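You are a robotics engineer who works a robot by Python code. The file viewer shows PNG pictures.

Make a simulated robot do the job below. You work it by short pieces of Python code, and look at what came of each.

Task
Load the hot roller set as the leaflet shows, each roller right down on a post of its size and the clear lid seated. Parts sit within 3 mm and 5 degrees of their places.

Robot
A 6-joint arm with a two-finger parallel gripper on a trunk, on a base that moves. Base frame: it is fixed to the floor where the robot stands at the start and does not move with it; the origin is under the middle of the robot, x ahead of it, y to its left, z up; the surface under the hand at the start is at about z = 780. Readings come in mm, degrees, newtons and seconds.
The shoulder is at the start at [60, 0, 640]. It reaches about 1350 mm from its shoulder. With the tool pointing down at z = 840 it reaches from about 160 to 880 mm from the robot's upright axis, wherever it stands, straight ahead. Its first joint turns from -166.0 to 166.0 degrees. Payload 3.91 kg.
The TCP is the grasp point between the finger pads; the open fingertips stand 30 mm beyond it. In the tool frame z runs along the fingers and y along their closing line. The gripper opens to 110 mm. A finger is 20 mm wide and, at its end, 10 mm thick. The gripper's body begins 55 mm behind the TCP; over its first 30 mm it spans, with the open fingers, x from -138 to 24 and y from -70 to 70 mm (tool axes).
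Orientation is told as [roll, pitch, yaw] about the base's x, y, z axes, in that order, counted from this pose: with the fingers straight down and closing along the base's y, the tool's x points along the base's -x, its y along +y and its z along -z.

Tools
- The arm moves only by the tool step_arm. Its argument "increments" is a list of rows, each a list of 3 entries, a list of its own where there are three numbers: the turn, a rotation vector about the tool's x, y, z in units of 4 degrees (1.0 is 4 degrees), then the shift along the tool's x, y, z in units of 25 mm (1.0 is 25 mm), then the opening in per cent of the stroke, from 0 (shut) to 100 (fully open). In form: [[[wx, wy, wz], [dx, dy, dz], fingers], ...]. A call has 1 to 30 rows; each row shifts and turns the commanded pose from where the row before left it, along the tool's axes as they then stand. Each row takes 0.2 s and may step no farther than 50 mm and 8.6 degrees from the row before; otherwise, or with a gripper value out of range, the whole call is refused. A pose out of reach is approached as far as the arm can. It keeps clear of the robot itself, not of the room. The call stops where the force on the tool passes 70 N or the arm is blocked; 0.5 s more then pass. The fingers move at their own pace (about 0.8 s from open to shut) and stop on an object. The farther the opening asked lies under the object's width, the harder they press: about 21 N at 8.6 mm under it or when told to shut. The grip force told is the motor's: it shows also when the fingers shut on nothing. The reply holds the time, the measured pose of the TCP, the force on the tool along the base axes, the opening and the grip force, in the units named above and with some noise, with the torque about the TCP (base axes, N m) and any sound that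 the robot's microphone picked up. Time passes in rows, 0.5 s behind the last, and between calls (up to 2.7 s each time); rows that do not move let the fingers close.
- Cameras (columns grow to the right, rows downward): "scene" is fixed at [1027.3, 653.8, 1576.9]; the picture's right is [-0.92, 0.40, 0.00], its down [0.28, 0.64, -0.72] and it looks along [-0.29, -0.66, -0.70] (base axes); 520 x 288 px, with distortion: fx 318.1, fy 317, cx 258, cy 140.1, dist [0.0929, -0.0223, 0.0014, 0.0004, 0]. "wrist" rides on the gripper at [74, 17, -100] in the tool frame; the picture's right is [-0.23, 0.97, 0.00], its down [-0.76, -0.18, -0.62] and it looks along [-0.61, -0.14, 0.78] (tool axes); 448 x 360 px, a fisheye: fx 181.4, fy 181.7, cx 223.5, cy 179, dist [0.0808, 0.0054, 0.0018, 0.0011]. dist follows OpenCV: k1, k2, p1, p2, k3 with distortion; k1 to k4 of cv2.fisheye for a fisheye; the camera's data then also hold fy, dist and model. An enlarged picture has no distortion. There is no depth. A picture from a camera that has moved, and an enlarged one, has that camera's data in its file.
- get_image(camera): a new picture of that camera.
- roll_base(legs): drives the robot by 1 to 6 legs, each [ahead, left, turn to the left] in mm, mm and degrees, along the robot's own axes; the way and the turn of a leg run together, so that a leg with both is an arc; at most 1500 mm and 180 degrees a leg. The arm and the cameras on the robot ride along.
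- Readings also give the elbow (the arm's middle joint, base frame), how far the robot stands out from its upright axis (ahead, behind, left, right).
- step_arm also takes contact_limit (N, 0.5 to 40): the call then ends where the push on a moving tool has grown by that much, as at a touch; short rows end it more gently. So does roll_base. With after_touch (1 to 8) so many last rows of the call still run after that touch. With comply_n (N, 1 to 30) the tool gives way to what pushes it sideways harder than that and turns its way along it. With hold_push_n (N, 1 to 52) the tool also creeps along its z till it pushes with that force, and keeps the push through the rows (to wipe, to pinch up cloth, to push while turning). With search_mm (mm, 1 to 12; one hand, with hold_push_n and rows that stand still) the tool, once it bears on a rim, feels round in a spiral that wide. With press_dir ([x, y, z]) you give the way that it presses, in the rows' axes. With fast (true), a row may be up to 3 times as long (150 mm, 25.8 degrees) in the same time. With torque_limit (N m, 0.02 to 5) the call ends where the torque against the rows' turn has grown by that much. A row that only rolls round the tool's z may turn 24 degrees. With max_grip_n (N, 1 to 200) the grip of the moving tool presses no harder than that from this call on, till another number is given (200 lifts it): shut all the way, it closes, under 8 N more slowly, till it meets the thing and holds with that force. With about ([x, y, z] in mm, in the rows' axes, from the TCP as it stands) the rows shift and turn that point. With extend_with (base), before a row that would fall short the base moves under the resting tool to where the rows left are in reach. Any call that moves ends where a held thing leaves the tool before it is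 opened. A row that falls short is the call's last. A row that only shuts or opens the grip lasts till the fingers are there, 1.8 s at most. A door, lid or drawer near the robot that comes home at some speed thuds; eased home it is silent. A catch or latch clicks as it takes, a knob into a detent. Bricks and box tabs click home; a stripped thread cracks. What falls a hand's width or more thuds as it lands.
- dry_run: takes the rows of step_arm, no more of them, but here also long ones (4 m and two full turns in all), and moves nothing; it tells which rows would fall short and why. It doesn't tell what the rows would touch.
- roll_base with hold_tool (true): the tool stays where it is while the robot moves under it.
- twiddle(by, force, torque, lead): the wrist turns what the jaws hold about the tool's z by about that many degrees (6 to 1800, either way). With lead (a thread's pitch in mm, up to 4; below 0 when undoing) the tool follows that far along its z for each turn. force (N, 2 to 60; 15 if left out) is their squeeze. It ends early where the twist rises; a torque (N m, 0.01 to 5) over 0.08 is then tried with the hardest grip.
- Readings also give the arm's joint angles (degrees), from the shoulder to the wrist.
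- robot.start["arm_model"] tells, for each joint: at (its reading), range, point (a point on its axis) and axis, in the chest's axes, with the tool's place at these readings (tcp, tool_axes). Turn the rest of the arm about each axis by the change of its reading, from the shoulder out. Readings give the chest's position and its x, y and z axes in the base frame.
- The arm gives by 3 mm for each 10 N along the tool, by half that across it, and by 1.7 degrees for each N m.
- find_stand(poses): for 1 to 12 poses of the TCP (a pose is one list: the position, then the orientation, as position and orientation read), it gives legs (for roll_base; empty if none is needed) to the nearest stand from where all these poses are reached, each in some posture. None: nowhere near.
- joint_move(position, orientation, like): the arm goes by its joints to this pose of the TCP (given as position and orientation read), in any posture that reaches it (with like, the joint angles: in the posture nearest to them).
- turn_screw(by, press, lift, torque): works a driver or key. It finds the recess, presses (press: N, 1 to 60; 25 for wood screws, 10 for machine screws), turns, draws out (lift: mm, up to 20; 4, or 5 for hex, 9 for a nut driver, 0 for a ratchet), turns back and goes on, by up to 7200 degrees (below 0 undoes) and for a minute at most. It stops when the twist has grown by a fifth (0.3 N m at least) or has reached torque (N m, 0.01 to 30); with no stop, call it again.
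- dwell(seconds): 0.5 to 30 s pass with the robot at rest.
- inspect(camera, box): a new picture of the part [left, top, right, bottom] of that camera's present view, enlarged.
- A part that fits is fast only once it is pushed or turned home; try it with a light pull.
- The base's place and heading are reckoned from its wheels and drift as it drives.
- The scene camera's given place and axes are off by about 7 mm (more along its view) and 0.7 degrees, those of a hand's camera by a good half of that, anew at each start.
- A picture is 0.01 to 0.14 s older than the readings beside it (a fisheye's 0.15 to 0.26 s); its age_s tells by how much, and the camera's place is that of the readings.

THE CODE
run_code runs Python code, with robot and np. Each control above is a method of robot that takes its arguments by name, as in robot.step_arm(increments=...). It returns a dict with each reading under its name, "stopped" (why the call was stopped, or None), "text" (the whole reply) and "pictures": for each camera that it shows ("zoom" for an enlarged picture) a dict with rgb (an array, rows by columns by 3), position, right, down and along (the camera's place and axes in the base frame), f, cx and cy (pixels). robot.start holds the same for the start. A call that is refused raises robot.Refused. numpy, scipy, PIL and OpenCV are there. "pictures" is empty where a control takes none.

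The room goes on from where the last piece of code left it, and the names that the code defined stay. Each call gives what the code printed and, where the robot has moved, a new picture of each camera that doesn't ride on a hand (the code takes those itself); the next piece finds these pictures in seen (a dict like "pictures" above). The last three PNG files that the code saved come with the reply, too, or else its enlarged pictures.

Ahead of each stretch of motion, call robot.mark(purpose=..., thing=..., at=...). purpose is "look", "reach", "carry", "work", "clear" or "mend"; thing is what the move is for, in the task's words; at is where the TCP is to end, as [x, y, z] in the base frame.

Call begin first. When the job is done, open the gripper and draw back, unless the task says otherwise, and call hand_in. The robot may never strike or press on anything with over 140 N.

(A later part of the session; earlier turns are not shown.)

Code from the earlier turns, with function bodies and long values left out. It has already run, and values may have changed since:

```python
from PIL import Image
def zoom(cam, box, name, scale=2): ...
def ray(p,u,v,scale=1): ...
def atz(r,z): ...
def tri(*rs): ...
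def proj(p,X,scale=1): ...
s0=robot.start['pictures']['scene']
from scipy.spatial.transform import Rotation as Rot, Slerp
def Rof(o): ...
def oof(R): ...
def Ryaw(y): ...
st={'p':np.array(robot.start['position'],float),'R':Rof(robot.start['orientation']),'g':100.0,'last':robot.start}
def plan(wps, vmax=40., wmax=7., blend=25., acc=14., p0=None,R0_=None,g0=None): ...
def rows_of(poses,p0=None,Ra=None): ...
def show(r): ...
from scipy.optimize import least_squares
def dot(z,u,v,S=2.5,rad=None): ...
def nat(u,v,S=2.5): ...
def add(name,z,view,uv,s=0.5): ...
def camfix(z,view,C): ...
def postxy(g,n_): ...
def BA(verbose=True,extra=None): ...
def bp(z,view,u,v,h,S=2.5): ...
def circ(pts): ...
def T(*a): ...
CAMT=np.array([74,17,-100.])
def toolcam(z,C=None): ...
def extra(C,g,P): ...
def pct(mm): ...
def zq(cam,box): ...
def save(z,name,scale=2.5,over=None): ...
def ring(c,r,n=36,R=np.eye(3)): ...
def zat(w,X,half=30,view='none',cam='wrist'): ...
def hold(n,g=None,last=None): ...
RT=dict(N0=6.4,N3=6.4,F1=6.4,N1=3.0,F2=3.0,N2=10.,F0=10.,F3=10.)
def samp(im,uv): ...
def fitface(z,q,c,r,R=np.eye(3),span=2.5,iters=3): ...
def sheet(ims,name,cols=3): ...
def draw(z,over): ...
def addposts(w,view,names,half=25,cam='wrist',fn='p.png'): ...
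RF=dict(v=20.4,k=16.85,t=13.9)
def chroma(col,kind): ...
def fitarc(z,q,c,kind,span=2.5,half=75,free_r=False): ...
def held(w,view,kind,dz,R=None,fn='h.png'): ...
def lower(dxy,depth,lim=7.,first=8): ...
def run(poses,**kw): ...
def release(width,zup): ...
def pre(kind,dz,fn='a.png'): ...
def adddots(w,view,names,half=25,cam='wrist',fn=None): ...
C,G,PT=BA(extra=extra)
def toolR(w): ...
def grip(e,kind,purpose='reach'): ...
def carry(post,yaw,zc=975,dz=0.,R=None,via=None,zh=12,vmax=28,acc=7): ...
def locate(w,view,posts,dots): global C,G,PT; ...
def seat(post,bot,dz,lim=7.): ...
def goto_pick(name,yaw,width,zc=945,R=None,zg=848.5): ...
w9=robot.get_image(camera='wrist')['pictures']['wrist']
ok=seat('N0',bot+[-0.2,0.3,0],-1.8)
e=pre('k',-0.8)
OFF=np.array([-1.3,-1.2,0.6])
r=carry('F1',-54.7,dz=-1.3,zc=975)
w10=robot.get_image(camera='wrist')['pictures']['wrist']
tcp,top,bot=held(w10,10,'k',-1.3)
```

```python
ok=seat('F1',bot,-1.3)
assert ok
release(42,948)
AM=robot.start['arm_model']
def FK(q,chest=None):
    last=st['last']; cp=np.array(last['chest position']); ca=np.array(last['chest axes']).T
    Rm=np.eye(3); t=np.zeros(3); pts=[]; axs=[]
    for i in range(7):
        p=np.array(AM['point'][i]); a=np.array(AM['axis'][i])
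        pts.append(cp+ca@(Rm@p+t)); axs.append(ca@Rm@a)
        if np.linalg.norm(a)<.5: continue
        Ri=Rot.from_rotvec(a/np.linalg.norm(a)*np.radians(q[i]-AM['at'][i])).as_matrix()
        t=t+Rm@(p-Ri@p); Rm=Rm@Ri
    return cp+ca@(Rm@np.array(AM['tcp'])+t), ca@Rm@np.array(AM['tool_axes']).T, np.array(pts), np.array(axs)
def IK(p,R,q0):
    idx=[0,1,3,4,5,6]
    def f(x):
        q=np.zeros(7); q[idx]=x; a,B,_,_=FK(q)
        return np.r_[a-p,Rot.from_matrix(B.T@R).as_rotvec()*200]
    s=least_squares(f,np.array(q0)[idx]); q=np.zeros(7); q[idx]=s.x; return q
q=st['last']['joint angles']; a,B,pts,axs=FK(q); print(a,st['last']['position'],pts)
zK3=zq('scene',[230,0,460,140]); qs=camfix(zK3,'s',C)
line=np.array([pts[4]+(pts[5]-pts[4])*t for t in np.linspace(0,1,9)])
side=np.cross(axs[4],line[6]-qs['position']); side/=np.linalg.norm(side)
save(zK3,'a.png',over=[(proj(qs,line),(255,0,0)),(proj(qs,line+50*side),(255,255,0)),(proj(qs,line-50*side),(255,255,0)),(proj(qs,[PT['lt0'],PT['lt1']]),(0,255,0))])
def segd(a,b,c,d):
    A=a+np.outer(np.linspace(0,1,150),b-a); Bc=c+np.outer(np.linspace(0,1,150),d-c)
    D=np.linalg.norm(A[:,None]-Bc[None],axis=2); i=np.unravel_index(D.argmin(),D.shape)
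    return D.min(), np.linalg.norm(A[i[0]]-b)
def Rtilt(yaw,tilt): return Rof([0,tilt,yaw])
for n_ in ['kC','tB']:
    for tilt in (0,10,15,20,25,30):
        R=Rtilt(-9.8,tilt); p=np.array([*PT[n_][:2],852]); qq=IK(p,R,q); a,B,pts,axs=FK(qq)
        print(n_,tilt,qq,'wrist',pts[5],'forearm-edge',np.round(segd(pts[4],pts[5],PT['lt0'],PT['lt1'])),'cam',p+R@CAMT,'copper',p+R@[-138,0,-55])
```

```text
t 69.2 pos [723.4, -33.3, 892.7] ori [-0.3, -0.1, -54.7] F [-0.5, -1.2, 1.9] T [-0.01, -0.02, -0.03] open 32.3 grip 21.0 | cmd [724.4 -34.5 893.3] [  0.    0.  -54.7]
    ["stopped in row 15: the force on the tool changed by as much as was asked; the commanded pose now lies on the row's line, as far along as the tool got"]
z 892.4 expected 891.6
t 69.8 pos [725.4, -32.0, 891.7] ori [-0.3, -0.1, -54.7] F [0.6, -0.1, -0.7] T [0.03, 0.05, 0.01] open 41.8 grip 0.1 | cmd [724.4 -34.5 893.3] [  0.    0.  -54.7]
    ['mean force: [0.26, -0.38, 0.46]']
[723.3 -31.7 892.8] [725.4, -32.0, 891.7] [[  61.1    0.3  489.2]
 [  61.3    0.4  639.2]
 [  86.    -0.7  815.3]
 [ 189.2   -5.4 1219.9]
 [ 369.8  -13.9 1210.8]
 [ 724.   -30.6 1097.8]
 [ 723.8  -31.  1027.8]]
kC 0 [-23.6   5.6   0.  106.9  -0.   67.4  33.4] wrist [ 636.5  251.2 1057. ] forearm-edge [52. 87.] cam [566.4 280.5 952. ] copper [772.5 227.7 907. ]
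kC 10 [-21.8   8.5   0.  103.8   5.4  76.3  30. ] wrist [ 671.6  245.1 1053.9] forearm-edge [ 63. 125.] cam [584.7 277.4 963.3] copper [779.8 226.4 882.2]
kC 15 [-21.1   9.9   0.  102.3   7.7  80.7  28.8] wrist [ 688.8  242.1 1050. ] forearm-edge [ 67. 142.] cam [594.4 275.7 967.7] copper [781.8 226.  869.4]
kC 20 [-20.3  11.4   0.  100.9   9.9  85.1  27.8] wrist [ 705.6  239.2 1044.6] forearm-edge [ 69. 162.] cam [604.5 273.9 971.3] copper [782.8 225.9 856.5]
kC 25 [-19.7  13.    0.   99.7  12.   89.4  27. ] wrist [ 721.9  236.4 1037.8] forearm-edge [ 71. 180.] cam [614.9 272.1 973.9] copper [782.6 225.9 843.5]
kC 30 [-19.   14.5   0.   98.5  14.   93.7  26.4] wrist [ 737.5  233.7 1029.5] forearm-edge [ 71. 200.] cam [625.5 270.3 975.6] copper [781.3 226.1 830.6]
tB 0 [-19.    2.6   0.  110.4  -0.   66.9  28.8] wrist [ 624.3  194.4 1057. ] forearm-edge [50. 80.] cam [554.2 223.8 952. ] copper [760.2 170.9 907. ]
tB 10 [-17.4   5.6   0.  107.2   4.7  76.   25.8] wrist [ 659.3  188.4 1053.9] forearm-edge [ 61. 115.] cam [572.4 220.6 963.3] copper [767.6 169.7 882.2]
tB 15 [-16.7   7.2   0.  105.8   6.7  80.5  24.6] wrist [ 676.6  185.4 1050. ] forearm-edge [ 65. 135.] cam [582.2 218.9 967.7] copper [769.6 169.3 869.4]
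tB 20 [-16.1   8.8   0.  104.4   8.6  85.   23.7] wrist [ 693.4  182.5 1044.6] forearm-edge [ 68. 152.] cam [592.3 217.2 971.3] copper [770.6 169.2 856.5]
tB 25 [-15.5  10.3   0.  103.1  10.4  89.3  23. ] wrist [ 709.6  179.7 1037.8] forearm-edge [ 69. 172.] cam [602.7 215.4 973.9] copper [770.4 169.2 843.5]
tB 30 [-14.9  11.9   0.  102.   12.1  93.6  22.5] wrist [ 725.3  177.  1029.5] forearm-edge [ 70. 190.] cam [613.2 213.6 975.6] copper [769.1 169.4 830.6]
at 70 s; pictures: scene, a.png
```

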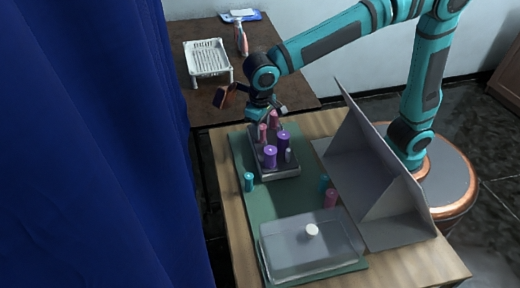

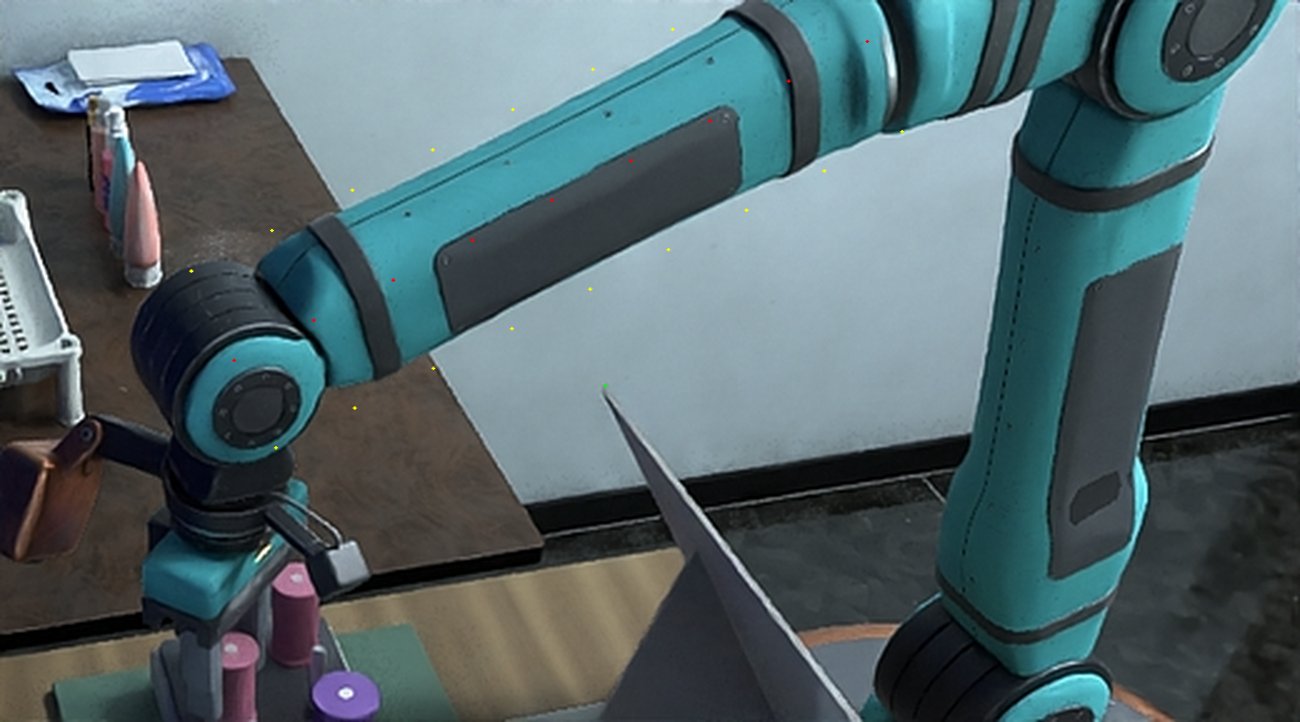

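```python
eL=PT['lt1']-PT['lt0']; dn=PT['lb0']-PT['lt0']
BOARD=np.array([PT['lt0']+eL*a+dn*b for a in np.linspace(0,1,85) for b in np.linspace(0,0.6,37)])
from scipy.spatial import cKDTree
TB=cKDTree(BOARD)
def check(ps):
    q=st['last']['joint angles']; out=[]
    for p,R,g in ps:
        q=IK(p-OFF,R,q); a,B,pts,axs=FK(q)
        d=np.linspace(0,300,61); fa=pts[5]-np.outer(d,axs[4]); rad=np.where(d<30,50,np.where(d<100,45,41))
        c_fore=(TB.query(fa)[0]-rad).min()
        c_cam=TB.query(p-OFF+R@[81,19,-109])[0]-20
        body=np.array([[x,y,z] for x in(24,-24) for y in(-70,70) for z in(-55,-100)])@R.T+p-OFF
        c_body=TB.query(body)[0].min()
        out.append([*(p-OFF),c_fore,c_cam,c_body,(p-OFF+R@[-138,0,-55])[2]])
    print(np.round(np.array(out)).astype(int))
OFF=np.array([-0.6,-1.5,0.8])
Rk=Rtilt(-15,10); ax=np.array([np.cos(np.radians(-15)),np.sin(np.radians(-15)),0])
def tilted_pick_path(name,width,zc=948):
    tgt=np.array([*PT[name][:2],849.3])+1.5*ax+OFF; p=st['p'].copy()
    ps=plan([([p[0],p[1],zc],None,None),(tgt+ax*42+[0,-25,zc-849.3],Rk,pct(width)),(tgt+ax*20+[0,0,52],None,None),(tgt,None,None)],vmax=30,acc=8,blend=16)
    return ps+hold(1,last=ps[-1]),tgt
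ps,tgt=tilted_pick_path('kC',45)
check(ps); print(robot.dry_run(increments=rows_of(ps))['text'])
```

```text
[[ 725  -33  899   82  161  163  954]
 [ 725  -33  912   91  159  159  967]
 [ 725  -33  933  104  158  156  988]
 [ 722  -19  947  111  152  152 1001]
 [ 717    9  947  110  139  146  998]
 [ 712   37  947  109  127  142  996]
 [ 707   65  948  108  116  138  993]
 [ 701   93  948  107  105  135  990]
 [ 696  121  948  106   95  132  987]
 [ 691  149  948  105   85  129  985]
 [ 686  177  948  104   75  126  982]
 [ 680  204  948  102   66  123  979]
 [ 672  224  934   91   53  116  964]
 [ 662  239  912   73   40  108  942]
 [ 652  247  887   52   39  107  918]
 [ 645  249  868   36   43  110  898]
 [ 640  250  855   26   45  113  885]
 [ 638  251  849   21   46  114  880]
 [ 638  251  849   21   46  114  880]]
every row is in reach
at 70 s; pictures: scene
```

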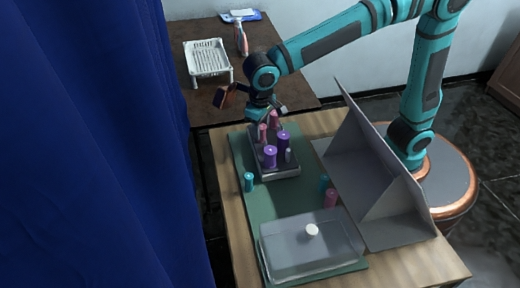

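```python
robot.mark(purpose='reach',thing='pink roller',at=(tgt-OFF).tolist())
r=run(ps)
e=pre('k',0.0)
zs=zq('scene',[270,110,400,240]); save(zs,'b.png')
```

```text
t 74.6 pos [639.1, 250.7, 847.9] ori [-0.2, 9.7, -15.1] F [-0.7, -0.2, 0.2] T [0.0, 0.01, 0.0] open 44.4 grip 0.0 | cmd [637.3 249.3 850.1] [ -0.  10. -15.]
roller top from TCP (base axes) [-2.16  0.11  0.  ] 4.01 1.0 TCP cam [639.22 250.21 848.97]
at 75 s; pictures: scene, a.png, b.png
```

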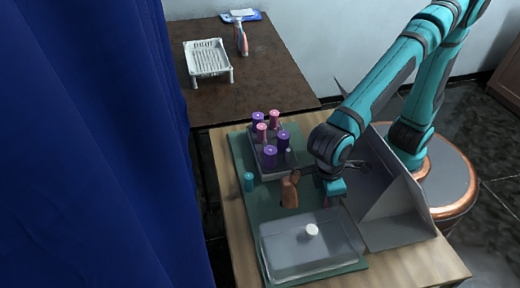

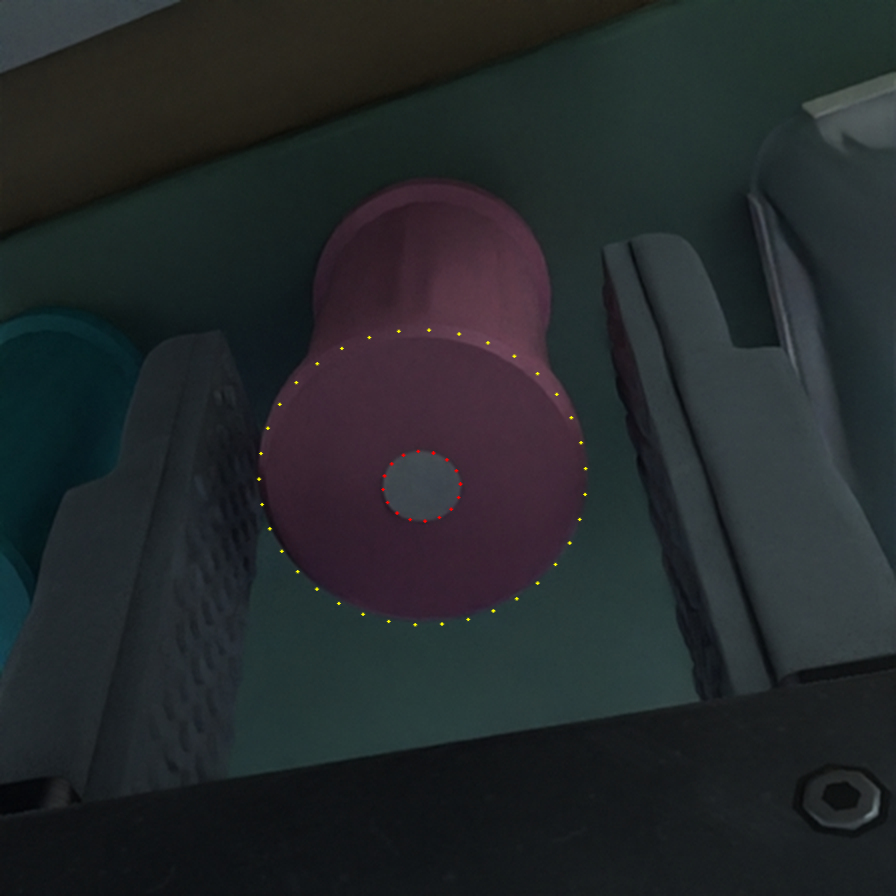

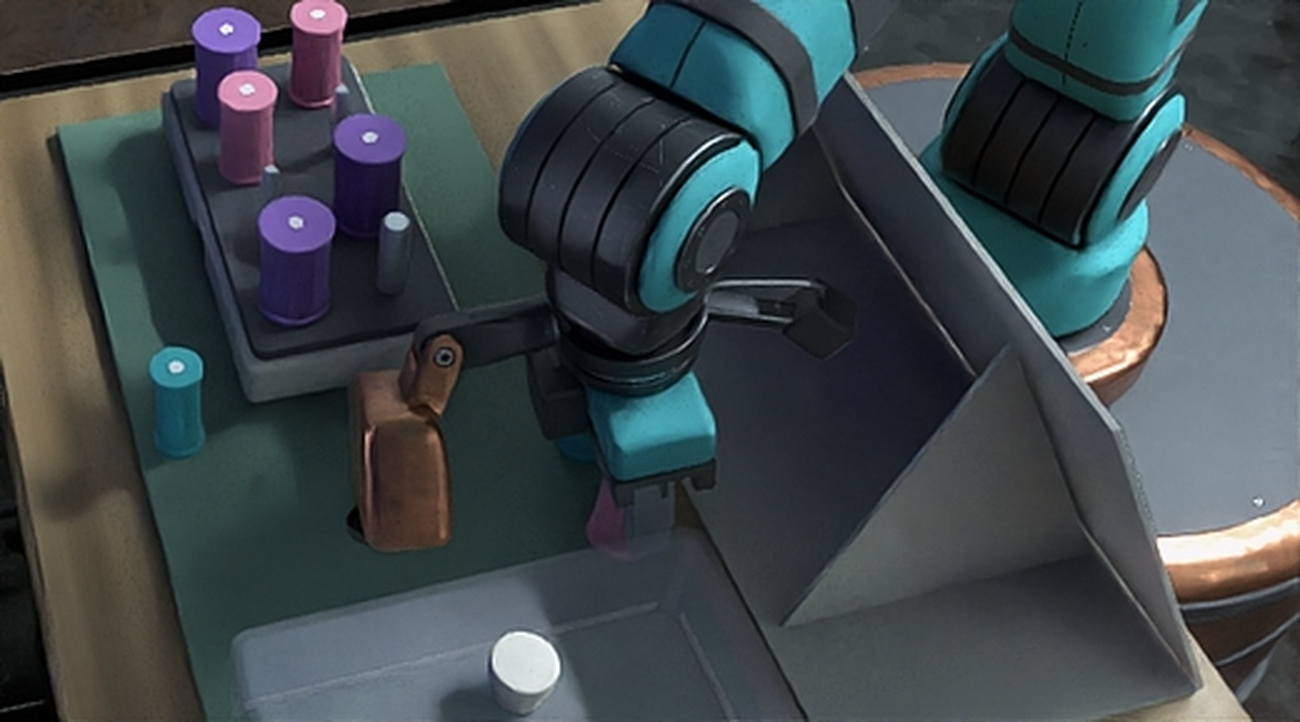

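```python
r=grip([0,0],'k')
assert 30<r['opening']<35
def tilted_carry_path(post,yaw,xc,dz=0.,zc=975):
    f=PT[post]; p=st['p'].copy(); a2=np.array([np.cos(np.radians(yaw)),np.sin(np.radians(yaw)),0])
    tgt=np.array([f[0],f[1],f[2]+63+dz+12])+xc*a2+OFF
    mid=p+ax*42+[0,-25,zc-p[2]-5]
    ps=plan([(p+[0,0,18],None,None),(p+ax*25+[0,0,80],None,None),(mid,None,None),([tgt[0],tgt[1],zc],Rtilt(yaw,10),None),(tgt,None,None)],vmax=28,acc=7,blend=22)
    return ps+hold(1,last=ps[-1]),tgt
OFF=np.array([-1.2,-1.3,0.8])
ps,tgt=tilted_carry_path('N3',-54.7,2.1,-0.5)
check(ps)
robot.mark(purpose='carry',thing='pink roller',at=[float(tgt[0]-OFF[0]),float(tgt[1]-OFF[1]),892.5])
r=run(ps)
assert r['stopped'] is None
w11=robot.get_image(camera='wrist')['pictures']['wrist']
Image.fromarray(w11['rgb']).resize((1120,900),Image.LANCZOS).save('w.png')
```

```text
t 75.3 pos [639.0, 250.9, 848.0] ori [-0.4, 9.8, -15.2] F [0.0, 0.5, 0.1] T [-0.01, 0.02, -0.02] open 32.5 grip 20.8 | cmd [637.3 249.3 850.1] [ -0.  10. -15.]
    ['mean force: [0.36, 0.03, 0.35]']
[[ 639  251  855   25   44  111  885]
 [ 640  250  867   34   39  107  897]
 [ 645  249  885   48   35  102  915]
 [ 655  246  908   68   33  101  939]
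 [ 664  240  932   87   42  106  962]
 [ 673  226  953  104   58  113  984]
 [ 679  208  967  115   73  115  997]
 [ 681  187  970  118   82  114 1000]
 [ 683  164  971  120   91  111 1001]
 [ 684  141  972  121  100  109 1002]
 [ 686  118  973  122  110  108 1003]
 [ 687   97  973  122  120  107 1004]
 [ 688   85  969  120  124  108  999]
 [ 688   81  961  114  124  109  991]
 [ 688   81  956  111  122  111  986]
 [ 688   81  956  111  122  111  986]]
t 79.2 pos [686.9, 81.6, 955.1] ori [-0.2, 10.0, -55.0] F [0.5, -0.1, -0.2] T [-0.01, 0.05, 0.03] open 32.5 grip 20.9 | cmd [686.9  80.1 956.7] [ -0.   10.  -54.7]
at 79 s; pictures: scene, w.png
```

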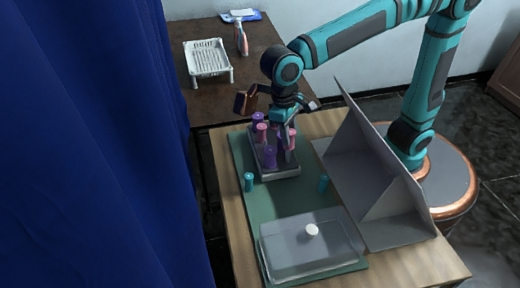

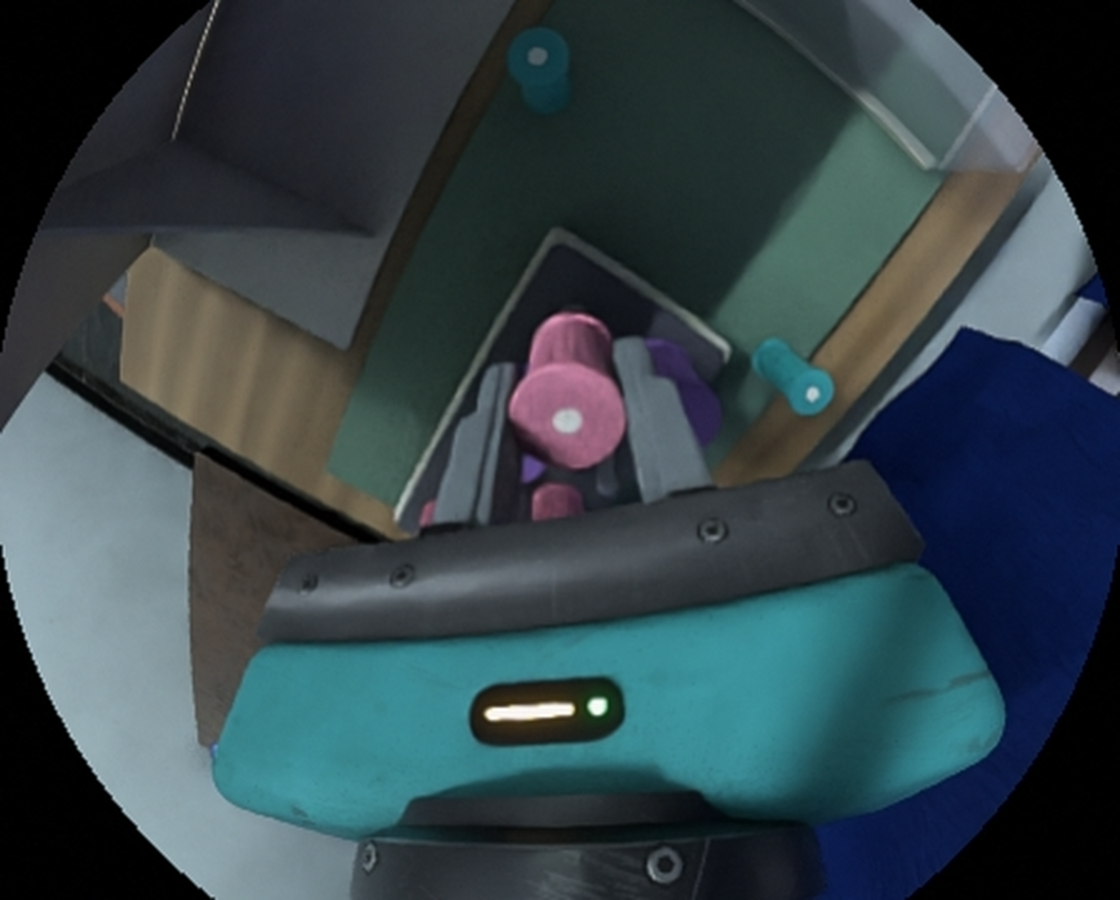

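```python
def held(w,view,kind,dz,xc=0.,fn='h.png'):
    R=st['R']
    tcp=np.array(w['position'])+C[view][:3]-toolR(w)@CAMT
    a=R[:,0].copy(); a[2]=0; a/=np.linalg.norm(a); c0=tcp+xc*a
    z=zat(w,c0-[0,0,dz+28],48,view); q=camfix(z,view,C)
    top,r_,ok0=fitface(z,q,c0-[0,0,dz],4,span=2.5)
    c,ok,pts=fitarc(z,q,c0-[0,0,dz+63],kind)
    with np.printoptions(precision=2): print('tcp',tcp,'cmd-tcp',st['p']-tcp,'top',top,round(r_,2),ok0,'bottom',c,ok)
    save(z,fn,2,over=[(proj(q,pts),(0,255,0)),(proj(q,ring(top-[0,0,.7],RF[kind])),(255,255,0)),(proj(q,ring(top,r_,16)),(255,0,0))])
    return tcp,top,c
def sceneview(post,bot,kind,fn='b.png'):
    f=PT[post]; zs=zat(s0,f+[0,0,10],22,'s','scene'); qs=camfix(zs,'s',C)
    save(zs,fn,over=[(proj(qs,ring(bot,RF[kind])),(0,255,0)),(proj(qs,ring(f,RT[post])),(255,0,0))])
locate(w11,11,['F2'],['tB','tA'])
tcp,top,bot=held(w11,11,'k',-0.8,2.1)
print('post-bottom',PT['N3']-bot)
sceneview('N3',bot,'k')
```

```text
F2 [0.61 0.49 0.  ] 2.98 0.92
tB [0.56 0.4  0.  ] 3.98 1.0
tA [0.47 0.25 0.  ] 3.97 1.0
view [-0.51 -0.25  0.1  -0.01 -0.    0.01] grid [700.86  -1.35 881.3   -9.79  53.93  55.93]
tcp [688.58  80.84 955.38] cmd-tcp [-1.63 -0.74  1.28] top [686.89  82.74 956.18] 3.99 1.0 bottom [687.09  84.01 893.18] 0.8292682926829268
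post-bottom [ -0.   -0.9 -11.9]
at 79 s; pictures: p.png, h.png, b.png
```

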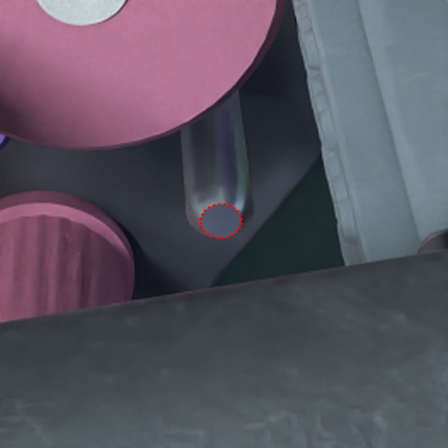

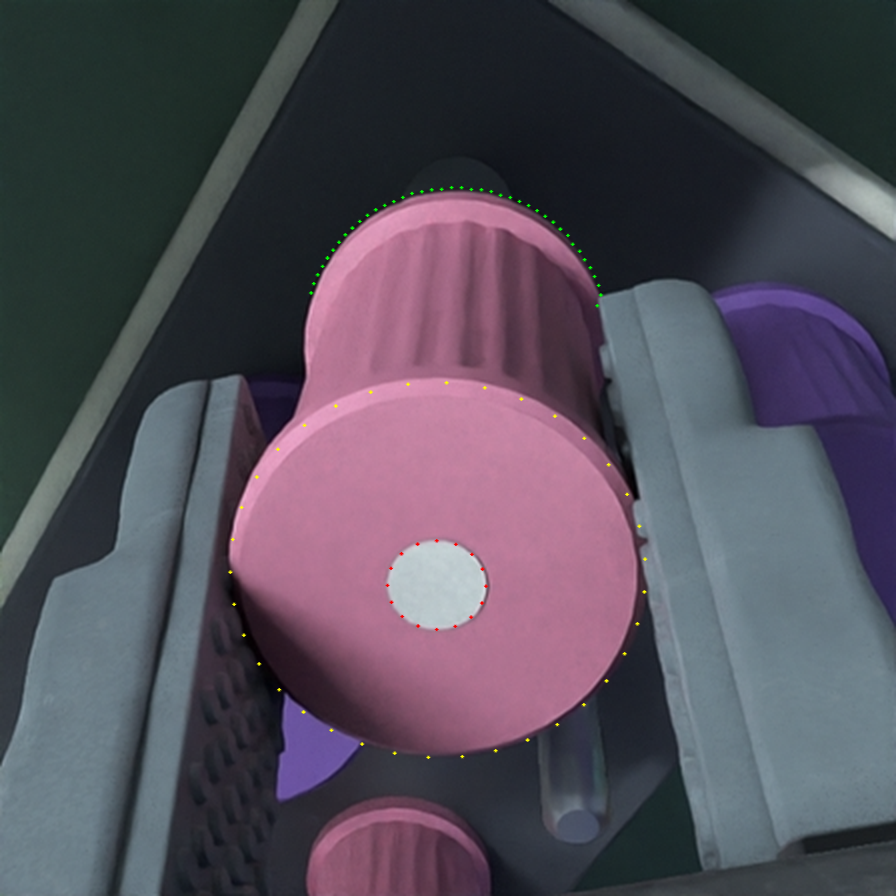

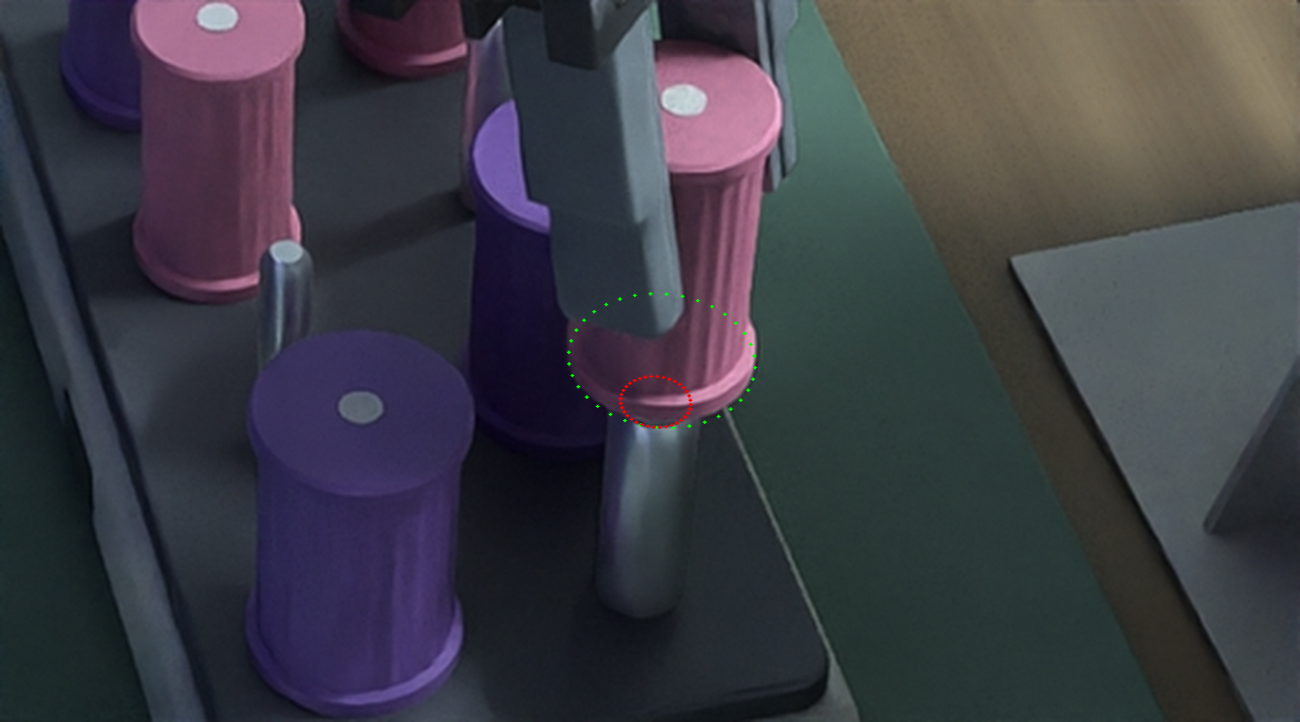

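```python
ok=seat('N3',bot+[0,-0.3,0],-0.8)
assert ok
release(42,945)
st['thing']='teal roller'
OFF=np.array([-1.6,-1.0,1.0])
ps,tgt=tilted_pick_path('tB',40,zc=945)
check(ps)
```

```text
t 83.0 pos [687.4, 80.3, 891.7] ori [-0.2, 9.9, -55.0] F [-0.5, -0.9, 1.3] T [-0.07, 0.01, -0.03] open 32.5 grip 20.8 | cmd [686.9  79.5 892.5] [ -0.   10.  -54.7]
    ["stopped in row 16: the force on the tool changed by as much as was asked; the commanded pose now lies on the row's line, as far along as the tool got"]
z 892.1 expected 892.1
t 83.5 pos [687.0, 80.1, 891.3] ori [-0.3, 9.9, -55.0] F [-0.3, -0.2, 0.3] T [0.01, 0.01, 0.04] open 41.9 grip 0.1 | cmd [686.9  79.5 892.5] [ -0.   10.  -54.7]
    ['mean force: [0.34, 0.09, 0.06]']
[[689  81 898  72 121 121 928]
 [689  81 911  81 119 116 941]
 [688  81 932  95 119 113 962]
 [686  88 944 103 114 112 974]
 [683 101 944 102 102 113 974]
 [679 114 944 102  91 113 975]
 [675 127 945 101  81 115 975]
 [672 140 945 100  71 116 975]
 [668 153 945 100  62 118 975]
 [660 167 933  89  49 113 963]
 [650 182 911  71  37 104 942]
 [640 190 887  50  36 104 917]
 [633 192 868  34  40 107 898]
 [628 194 855  23  42 109 885]
 [626 194 849  19  43 110 880]
 [626 194 849  19  43 110 880]]
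at 84 s; pictures: scene
```

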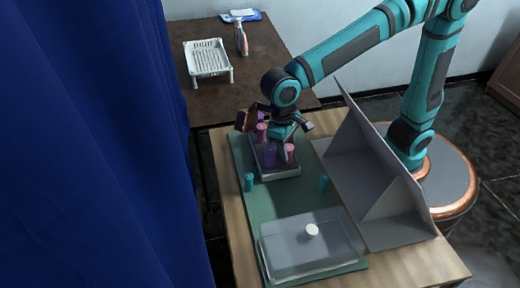

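```python
robot.mark(purpose='reach',thing='teal roller',at=(tgt-OFF).tolist())
r=run(ps)
e=pre('t',-0.3)
```

```text
t 86.9 pos [625.1, 195.4, 849.1] ori [-0.2, 9.8, -15.3] F [-0.1, -0.4, -0.2] T [-0.02, -0.02, -0.03] open 39.6 grip 0.1 | cmd [624.2 193.1 850.3] [ -0.  10. -15.]
roller top from TCP (base axes) [-3.4   1.81  0.3 ] 3.86 1.0 TCP cam [626.02 195.21 849.57]
at 87 s; pictures: scene, a.png
```

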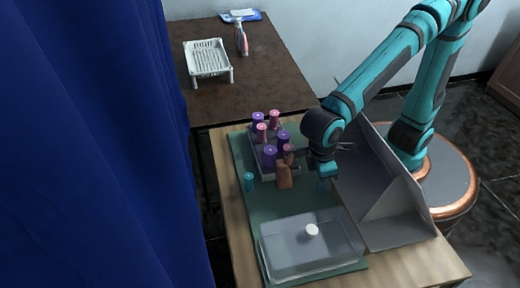

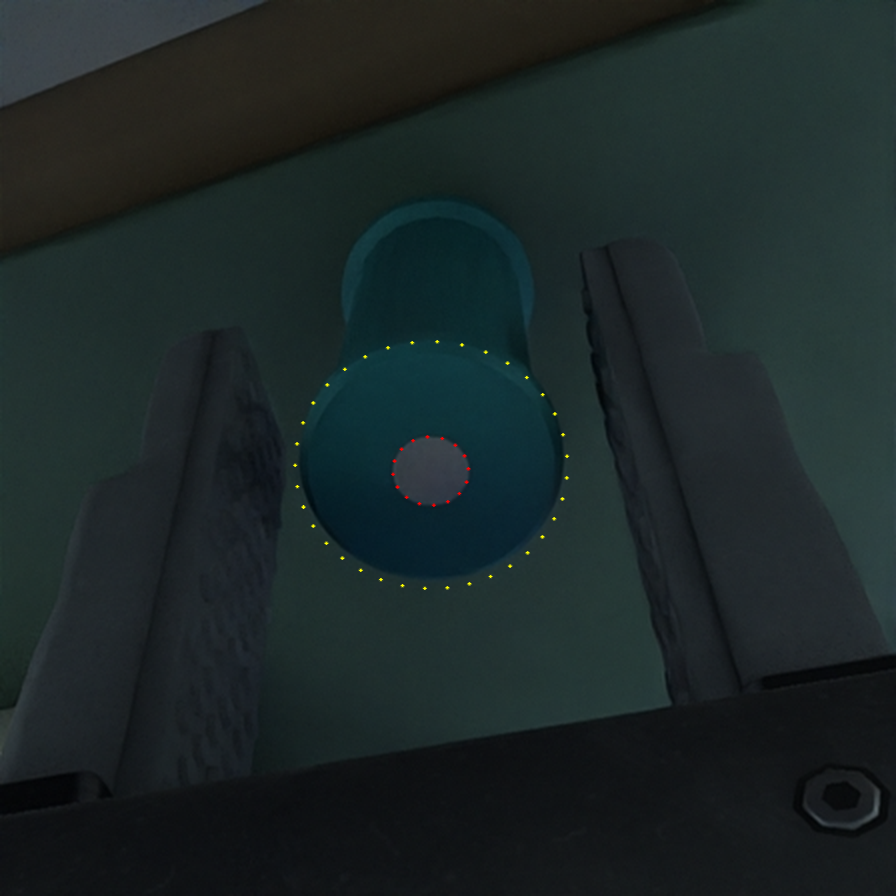

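```python
r=robot.dwell(seconds=0.5); print(r['position'],r['orientation'],r['force'],r['clock'])
e=pre('t',-0.3)
```

```text
[625.1, 195.5, 849.3] [-0.1, 9.8, -15.3] [0.5, -1.0, -0.5] 87.4
roller top from TCP (base axes) [-1.47  0.61  0.3 ] 3.95 1.0 TCP cam [626.02 195.31 849.77]
at 87 s; pictures: scene, a.png
```

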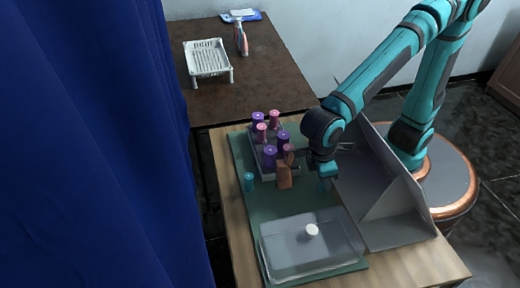

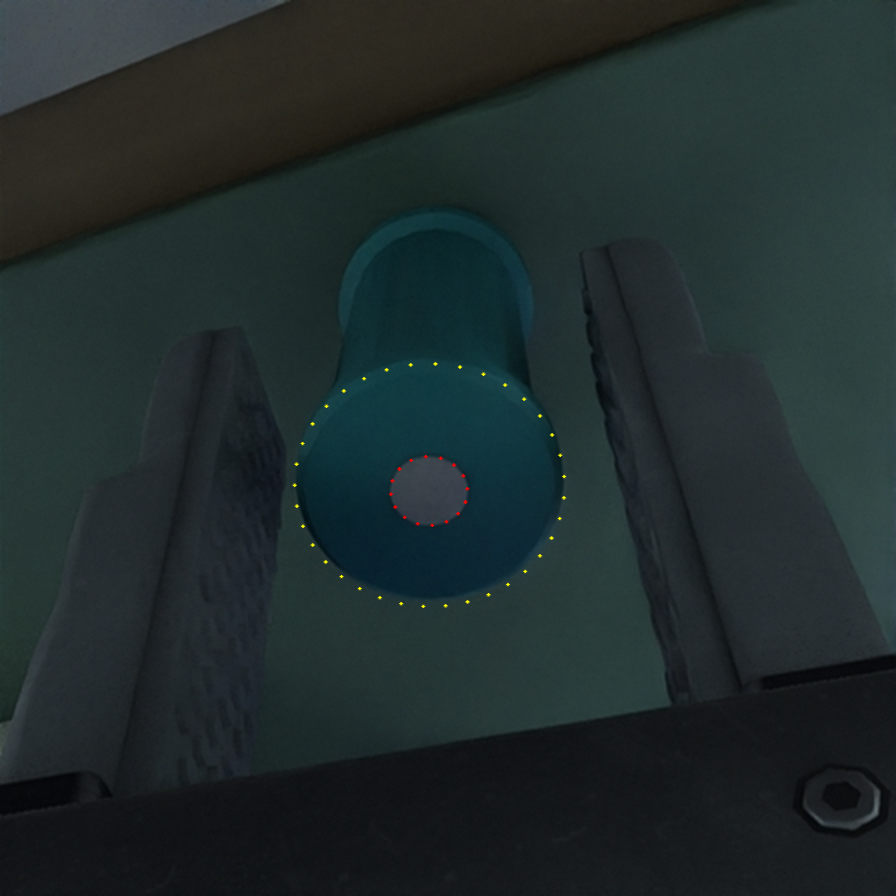

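```python
r=grip([0,0],'t')
assert 24<r['opening']<29
OFF=np.array([-1.3,-1.2,0.8])
ps,tgt=tilted_carry_path('N1',-60,1.4,0.0,zc=978)
ps+=hold(1,last=ps[-1])
check(ps)
robot.mark(purpose='carry',thing='teal roller',at=[float(tgt[0]-OFF[0]),float(tgt[1]-OFF[1]),893.])
r=run(ps)
assert r['stopped'] is None
w12=robot.get_image(camera='wrist')['pictures']['wrist']
Image.fromarray(w12['rgb']).resize((1120,900),Image.LANCZOS).save('w.png')
PT['sN3']=PT['N3']+[0,0,11.7]
locate(w12,12,['F2'],['sN2','sF3','tA'])
tcp,top,bot=held(w12,12,'t',0.2,1.4)
print('post-bottom',PT['N1']-bot)
sceneview('N1',bot,'t')
```

```text
t 88.2 pos [625.5, 195.2, 849.2] ori [-0.2, 9.9, -15.4] F [-1.1, -0.4, 0.6] T [-0.02, 0.03, -0.03] open 26.8 grip 21.2 | cmd [624.2 193.1 850.3] [ -0.  10. -15.]
    ['mean force: [-0.4, -0.23, 0.38]']
[[ 625  194  855   22   40  107  885]
 [ 627  194  867   30   35  103  897]
 [ 632  192  885   45   31   98  915]
 [ 642  190  909   66   28   96  939]
 [ 651  184  933   87   38  101  963]
 [ 659  170  955  105   54  108  985]
 [ 665  152  970  117   70  110 1000]
 [ 667  126  973  120   79  109 1003]
 [ 667   99  974  121   87  106 1004]
 [ 668   72  975  122   96  103 1005]
 [ 668   45  975  123  105  102 1006]
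 [ 669   17  976  123  115  101 1006]
 [ 669   -8  976  125  124  103 1006]
 [ 669  -21  971  124  128  106 1001]
 [ 669  -24  962  118  126  108  992]
 [ 669  -24  956  114  125  109  987]
 [ 669  -24  956  114  125  109  987]
 [ 669  -24  956  114  125  109  987]]
t 92.0 pos [668.6, -23.4, 956.4] ori [0.0, 9.9, -60.2] F [0.6, -0.3, -0.6] T [-0.04, 0.02, 0.03] open 26.8 grip 20.9 | cmd [668.1 -25.6 957.1] [  0.  10. -60.]
    ['mean force: [0.0, -0.08, -0.14]']
F2 [0.31 0.03 0.  ] 3.02 1.0
sN2 [-0.32  0.12  0.  ] 4.02 1.0
sF3 [0.28 0.58 0.  ] 4.03 1.0
tA [1.55 0.93 0.  ] 4.01 0.94
view [ 0.77  0.01 -1.68 -0.04  0.1   0.01] grid [700.82  -1.34 881.46  -9.83  53.93  55.93]
tcp [670.09 -24.41 956.54] cmd-tcp [-1.97 -1.16  0.56] top [669.02 -23.27 956.34] 3.99 1.0 bottom [669.43 -22.61 893.34] 0.8780487804878049
post-bottom [ -0.8  -0.5 -11.9]
at 92 s; pictures: scene, p.png, h.png, b.png
```

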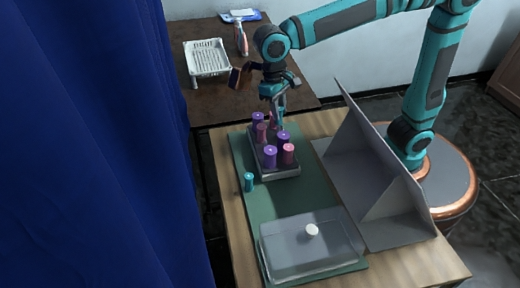

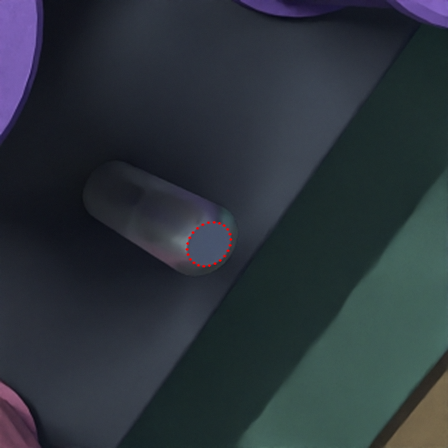

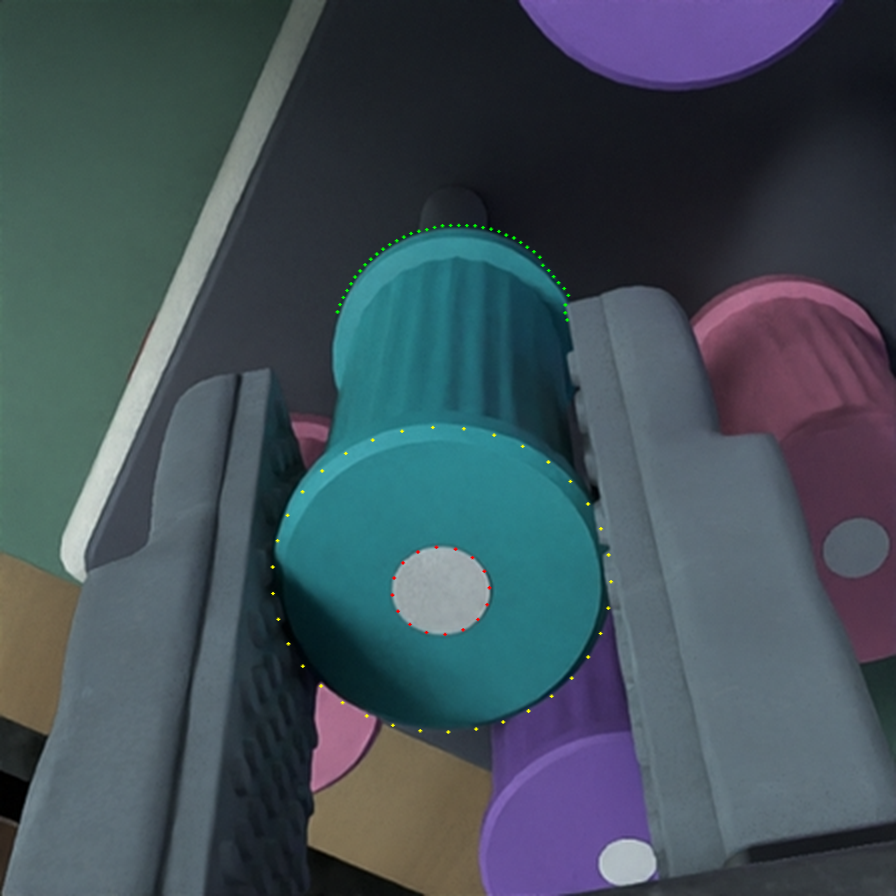

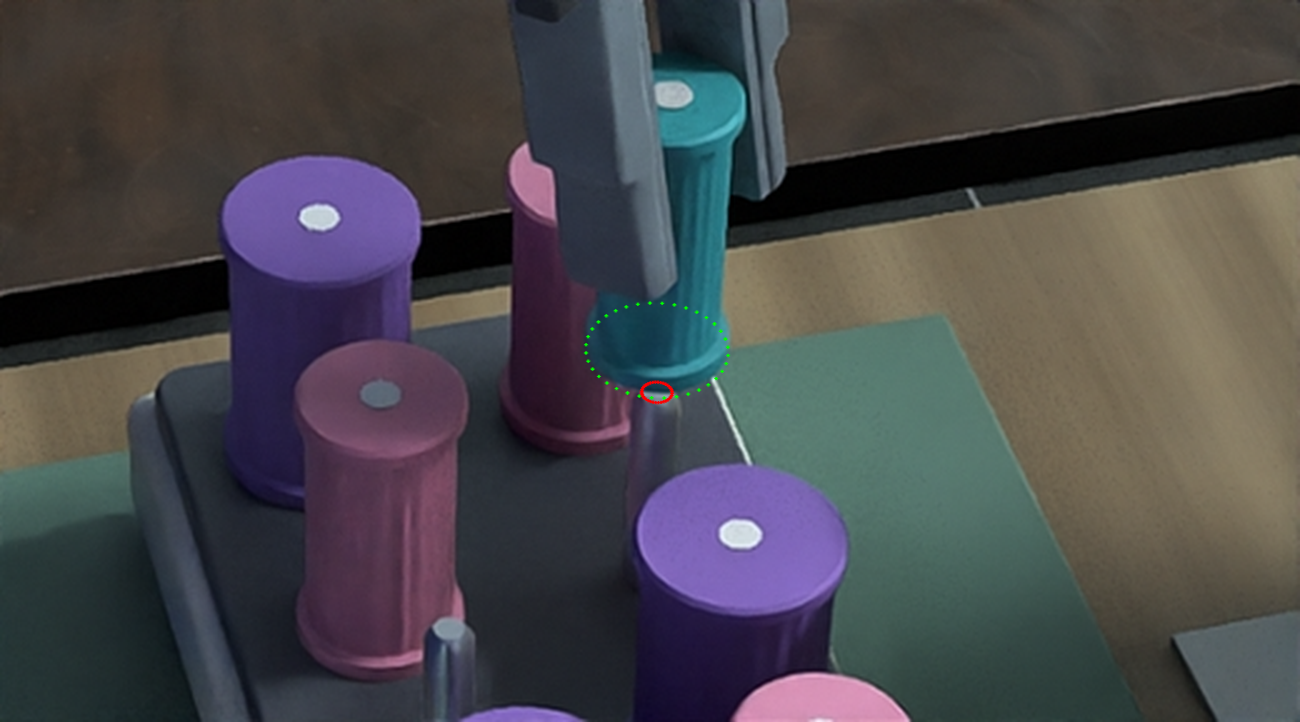

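```python
ok=seat('N1',bot+[-0.2,-0.2,0],0.2)
assert ok
release(35,945)
OFF=np.array([-1.6,-1.2,0.8])
def goto_pick(name,yaw,width,zc=945,R=None,zg=848.5):
    v=PT[name]; tgt=np.array([v[0],v[1],zg])+OFF; p=st['p'].copy()
    ps=plan([([p[0],p[1],zc],None,None),([tgt[0],tgt[1],zc],Ryaw(yaw) if R is None else R,pct(width)),(tgt,None,None)],vmax=30,acc=9,blend=16)
    ps+=hold(2,last=ps[-1])
    robot.mark(purpose='reach',thing=st['thing'],at=(tgt-OFF).tolist())
    return run(ps)
r=goto_pick('tA',-54.7,40,zc=946,zg=849.3)
e=pre('t',0.0)
```

```text
t 95.8 pos [667.6, -24.4, 893.1] ori [0.0, 9.9, -60.2] F [-0.5, -0.5, 1.0] T [0.02, -0.01, 0.03] open 26.8 grip 21.4 | cmd [667.6 -25.9 893.9] [  0.  10. -60.]
    ["stopped in row 15: the force on the tool changed by as much as was asked; the commanded pose now lies on the row's line, as far along as the tool got"]
z 893.6 expected 893.1
t 96.3 pos [667.6, -24.0, 892.8] ori [0.0, 9.9, -60.2] F [1.2, -1.0, 0.8] T [0.04, -0.01, -0.02] open 34.7 grip 0.1 | cmd [667.6 -25.9 893.9] [  0.  10. -60.]
    ['mean force: [-0.07, -0.18, 0.52]']
t 100.0 pos [823.3, 104.6, 848.0] ori [0.0, 0.0, -54.9] F [-0.7, -0.9, -0.4] T [-0.01, -0.02, -0.04] open 39.7 grip 0.1 | cmd [822.3 103.3 850.1] [  0.    0.  -54.7]
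    ['mean force: [0.42, -0.28, -0.21]']
roller top from TCP (base axes) [0.28 0.37 0.  ] 3.99 1.0 TCP cam [825.19 103.68 849.9 ]
at 100 s; pictures: scene, a.png
```

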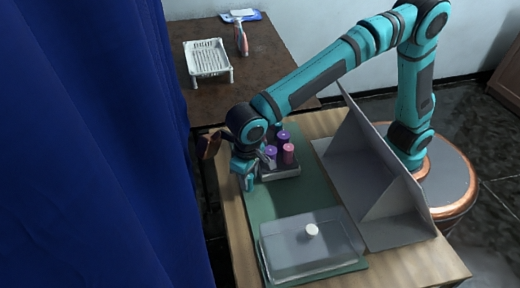

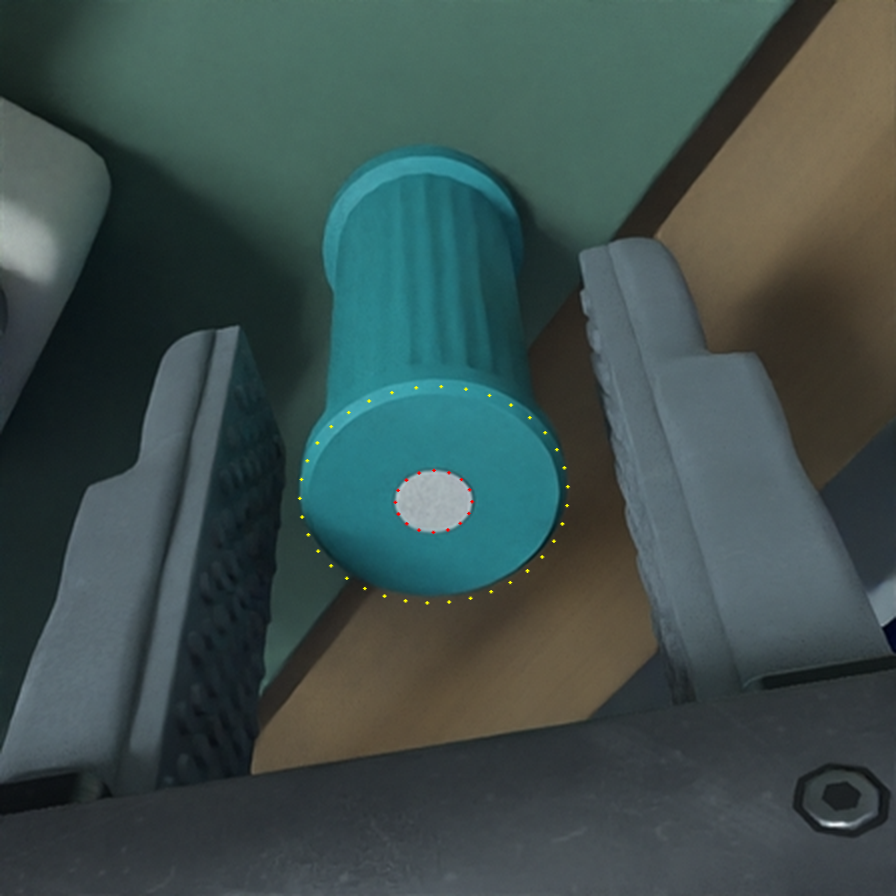

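```python
r=grip([0,0],'t')
assert 24<r['opening']<29
def carry(post,yaw,zc=975,dz=0.,zh=12,vmax=28,acc=7):
    f=PT[post]; p=st['p'].copy(); tgt=np.array([f[0],f[1],f[2]+63+dz+zh])+OFF
    wp=[([p[0],p[1],zc],None,None),([tgt[0],tgt[1],zc],Ryaw(yaw),None),(tgt,None,None)]
    ps=plan(wp,vmax=vmax,acc=acc,blend=25); ps+=hold(2,last=ps[-1])
    robot.mark(purpose='carry',thing=st['thing'],at=[float(f[0]),float(f[1]),float(f[2]+12+dz)])
    return run(ps)
r=carry('F2',-54.7,zc=977)
assert r['stopped'] is None
w13=robot.get_image(camera='wrist')['pictures']['wrist']
Image.fromarray(w13['rgb']).resize((1120,900),Image.LANCZOS).save('w.png')
PT['sN1']=PT['N1']+[0,0,11.7]; PT['sN3']=PT['N3']+[0,0,11.7]
adddots(w13,13,['sN2','sF3'])
C,G,PT=BA(False,extra=extra); print(C[13])
tcp,top,bot=held(w13,13,'t',0.)
print('post-bottom',PT['F2']-bot)
sceneview('F2',bot,'t')
```

```text
t 100.7 pos [822.7, 104.9, 849.9] ori [-0.1, 0.0, -54.9] F [-0.1, -0.4, 0.5] T [-0.01, -0.02, 0.02] open 26.8 grip 21.2 | cmd [822.3 103.3 850.1] [  0.    0.  -54.7]
    ['mean force: [0.14, 0.13, 0.04]']
t 104.0 pos [733.1, 20.2, 956.8] ori [-0.1, 0.0, -54.9] F [-0.4, -0.6, 0.0] T [-0.02, 0.02, -0.01] open 26.8 grip 21.1 | cmd [731.4  19.3 957.3] [  0.    0.  -54.7]
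    ['mean force: [-0.02, 0.23, -0.13]']
sN2 [0.31 0.75 0.  ] 3.97 1.0
sF3 [0.17 0.65 0.  ] 3.98 1.0
[-0.2 -0.5  0.2 -0.   0.  -0. ]
tcp [733.67  19.64 956.85] cmd-tcp [-2.29 -0.38  0.41] top [733.3   19.79 956.85] 4.0 1.0 bottom [733.57  20.52 893.85] 0.926829268292683
post-bottom [ -0.5  -0.  -12.5]
at 104 s; pictures: scene, w.png, h.png, b.png
```

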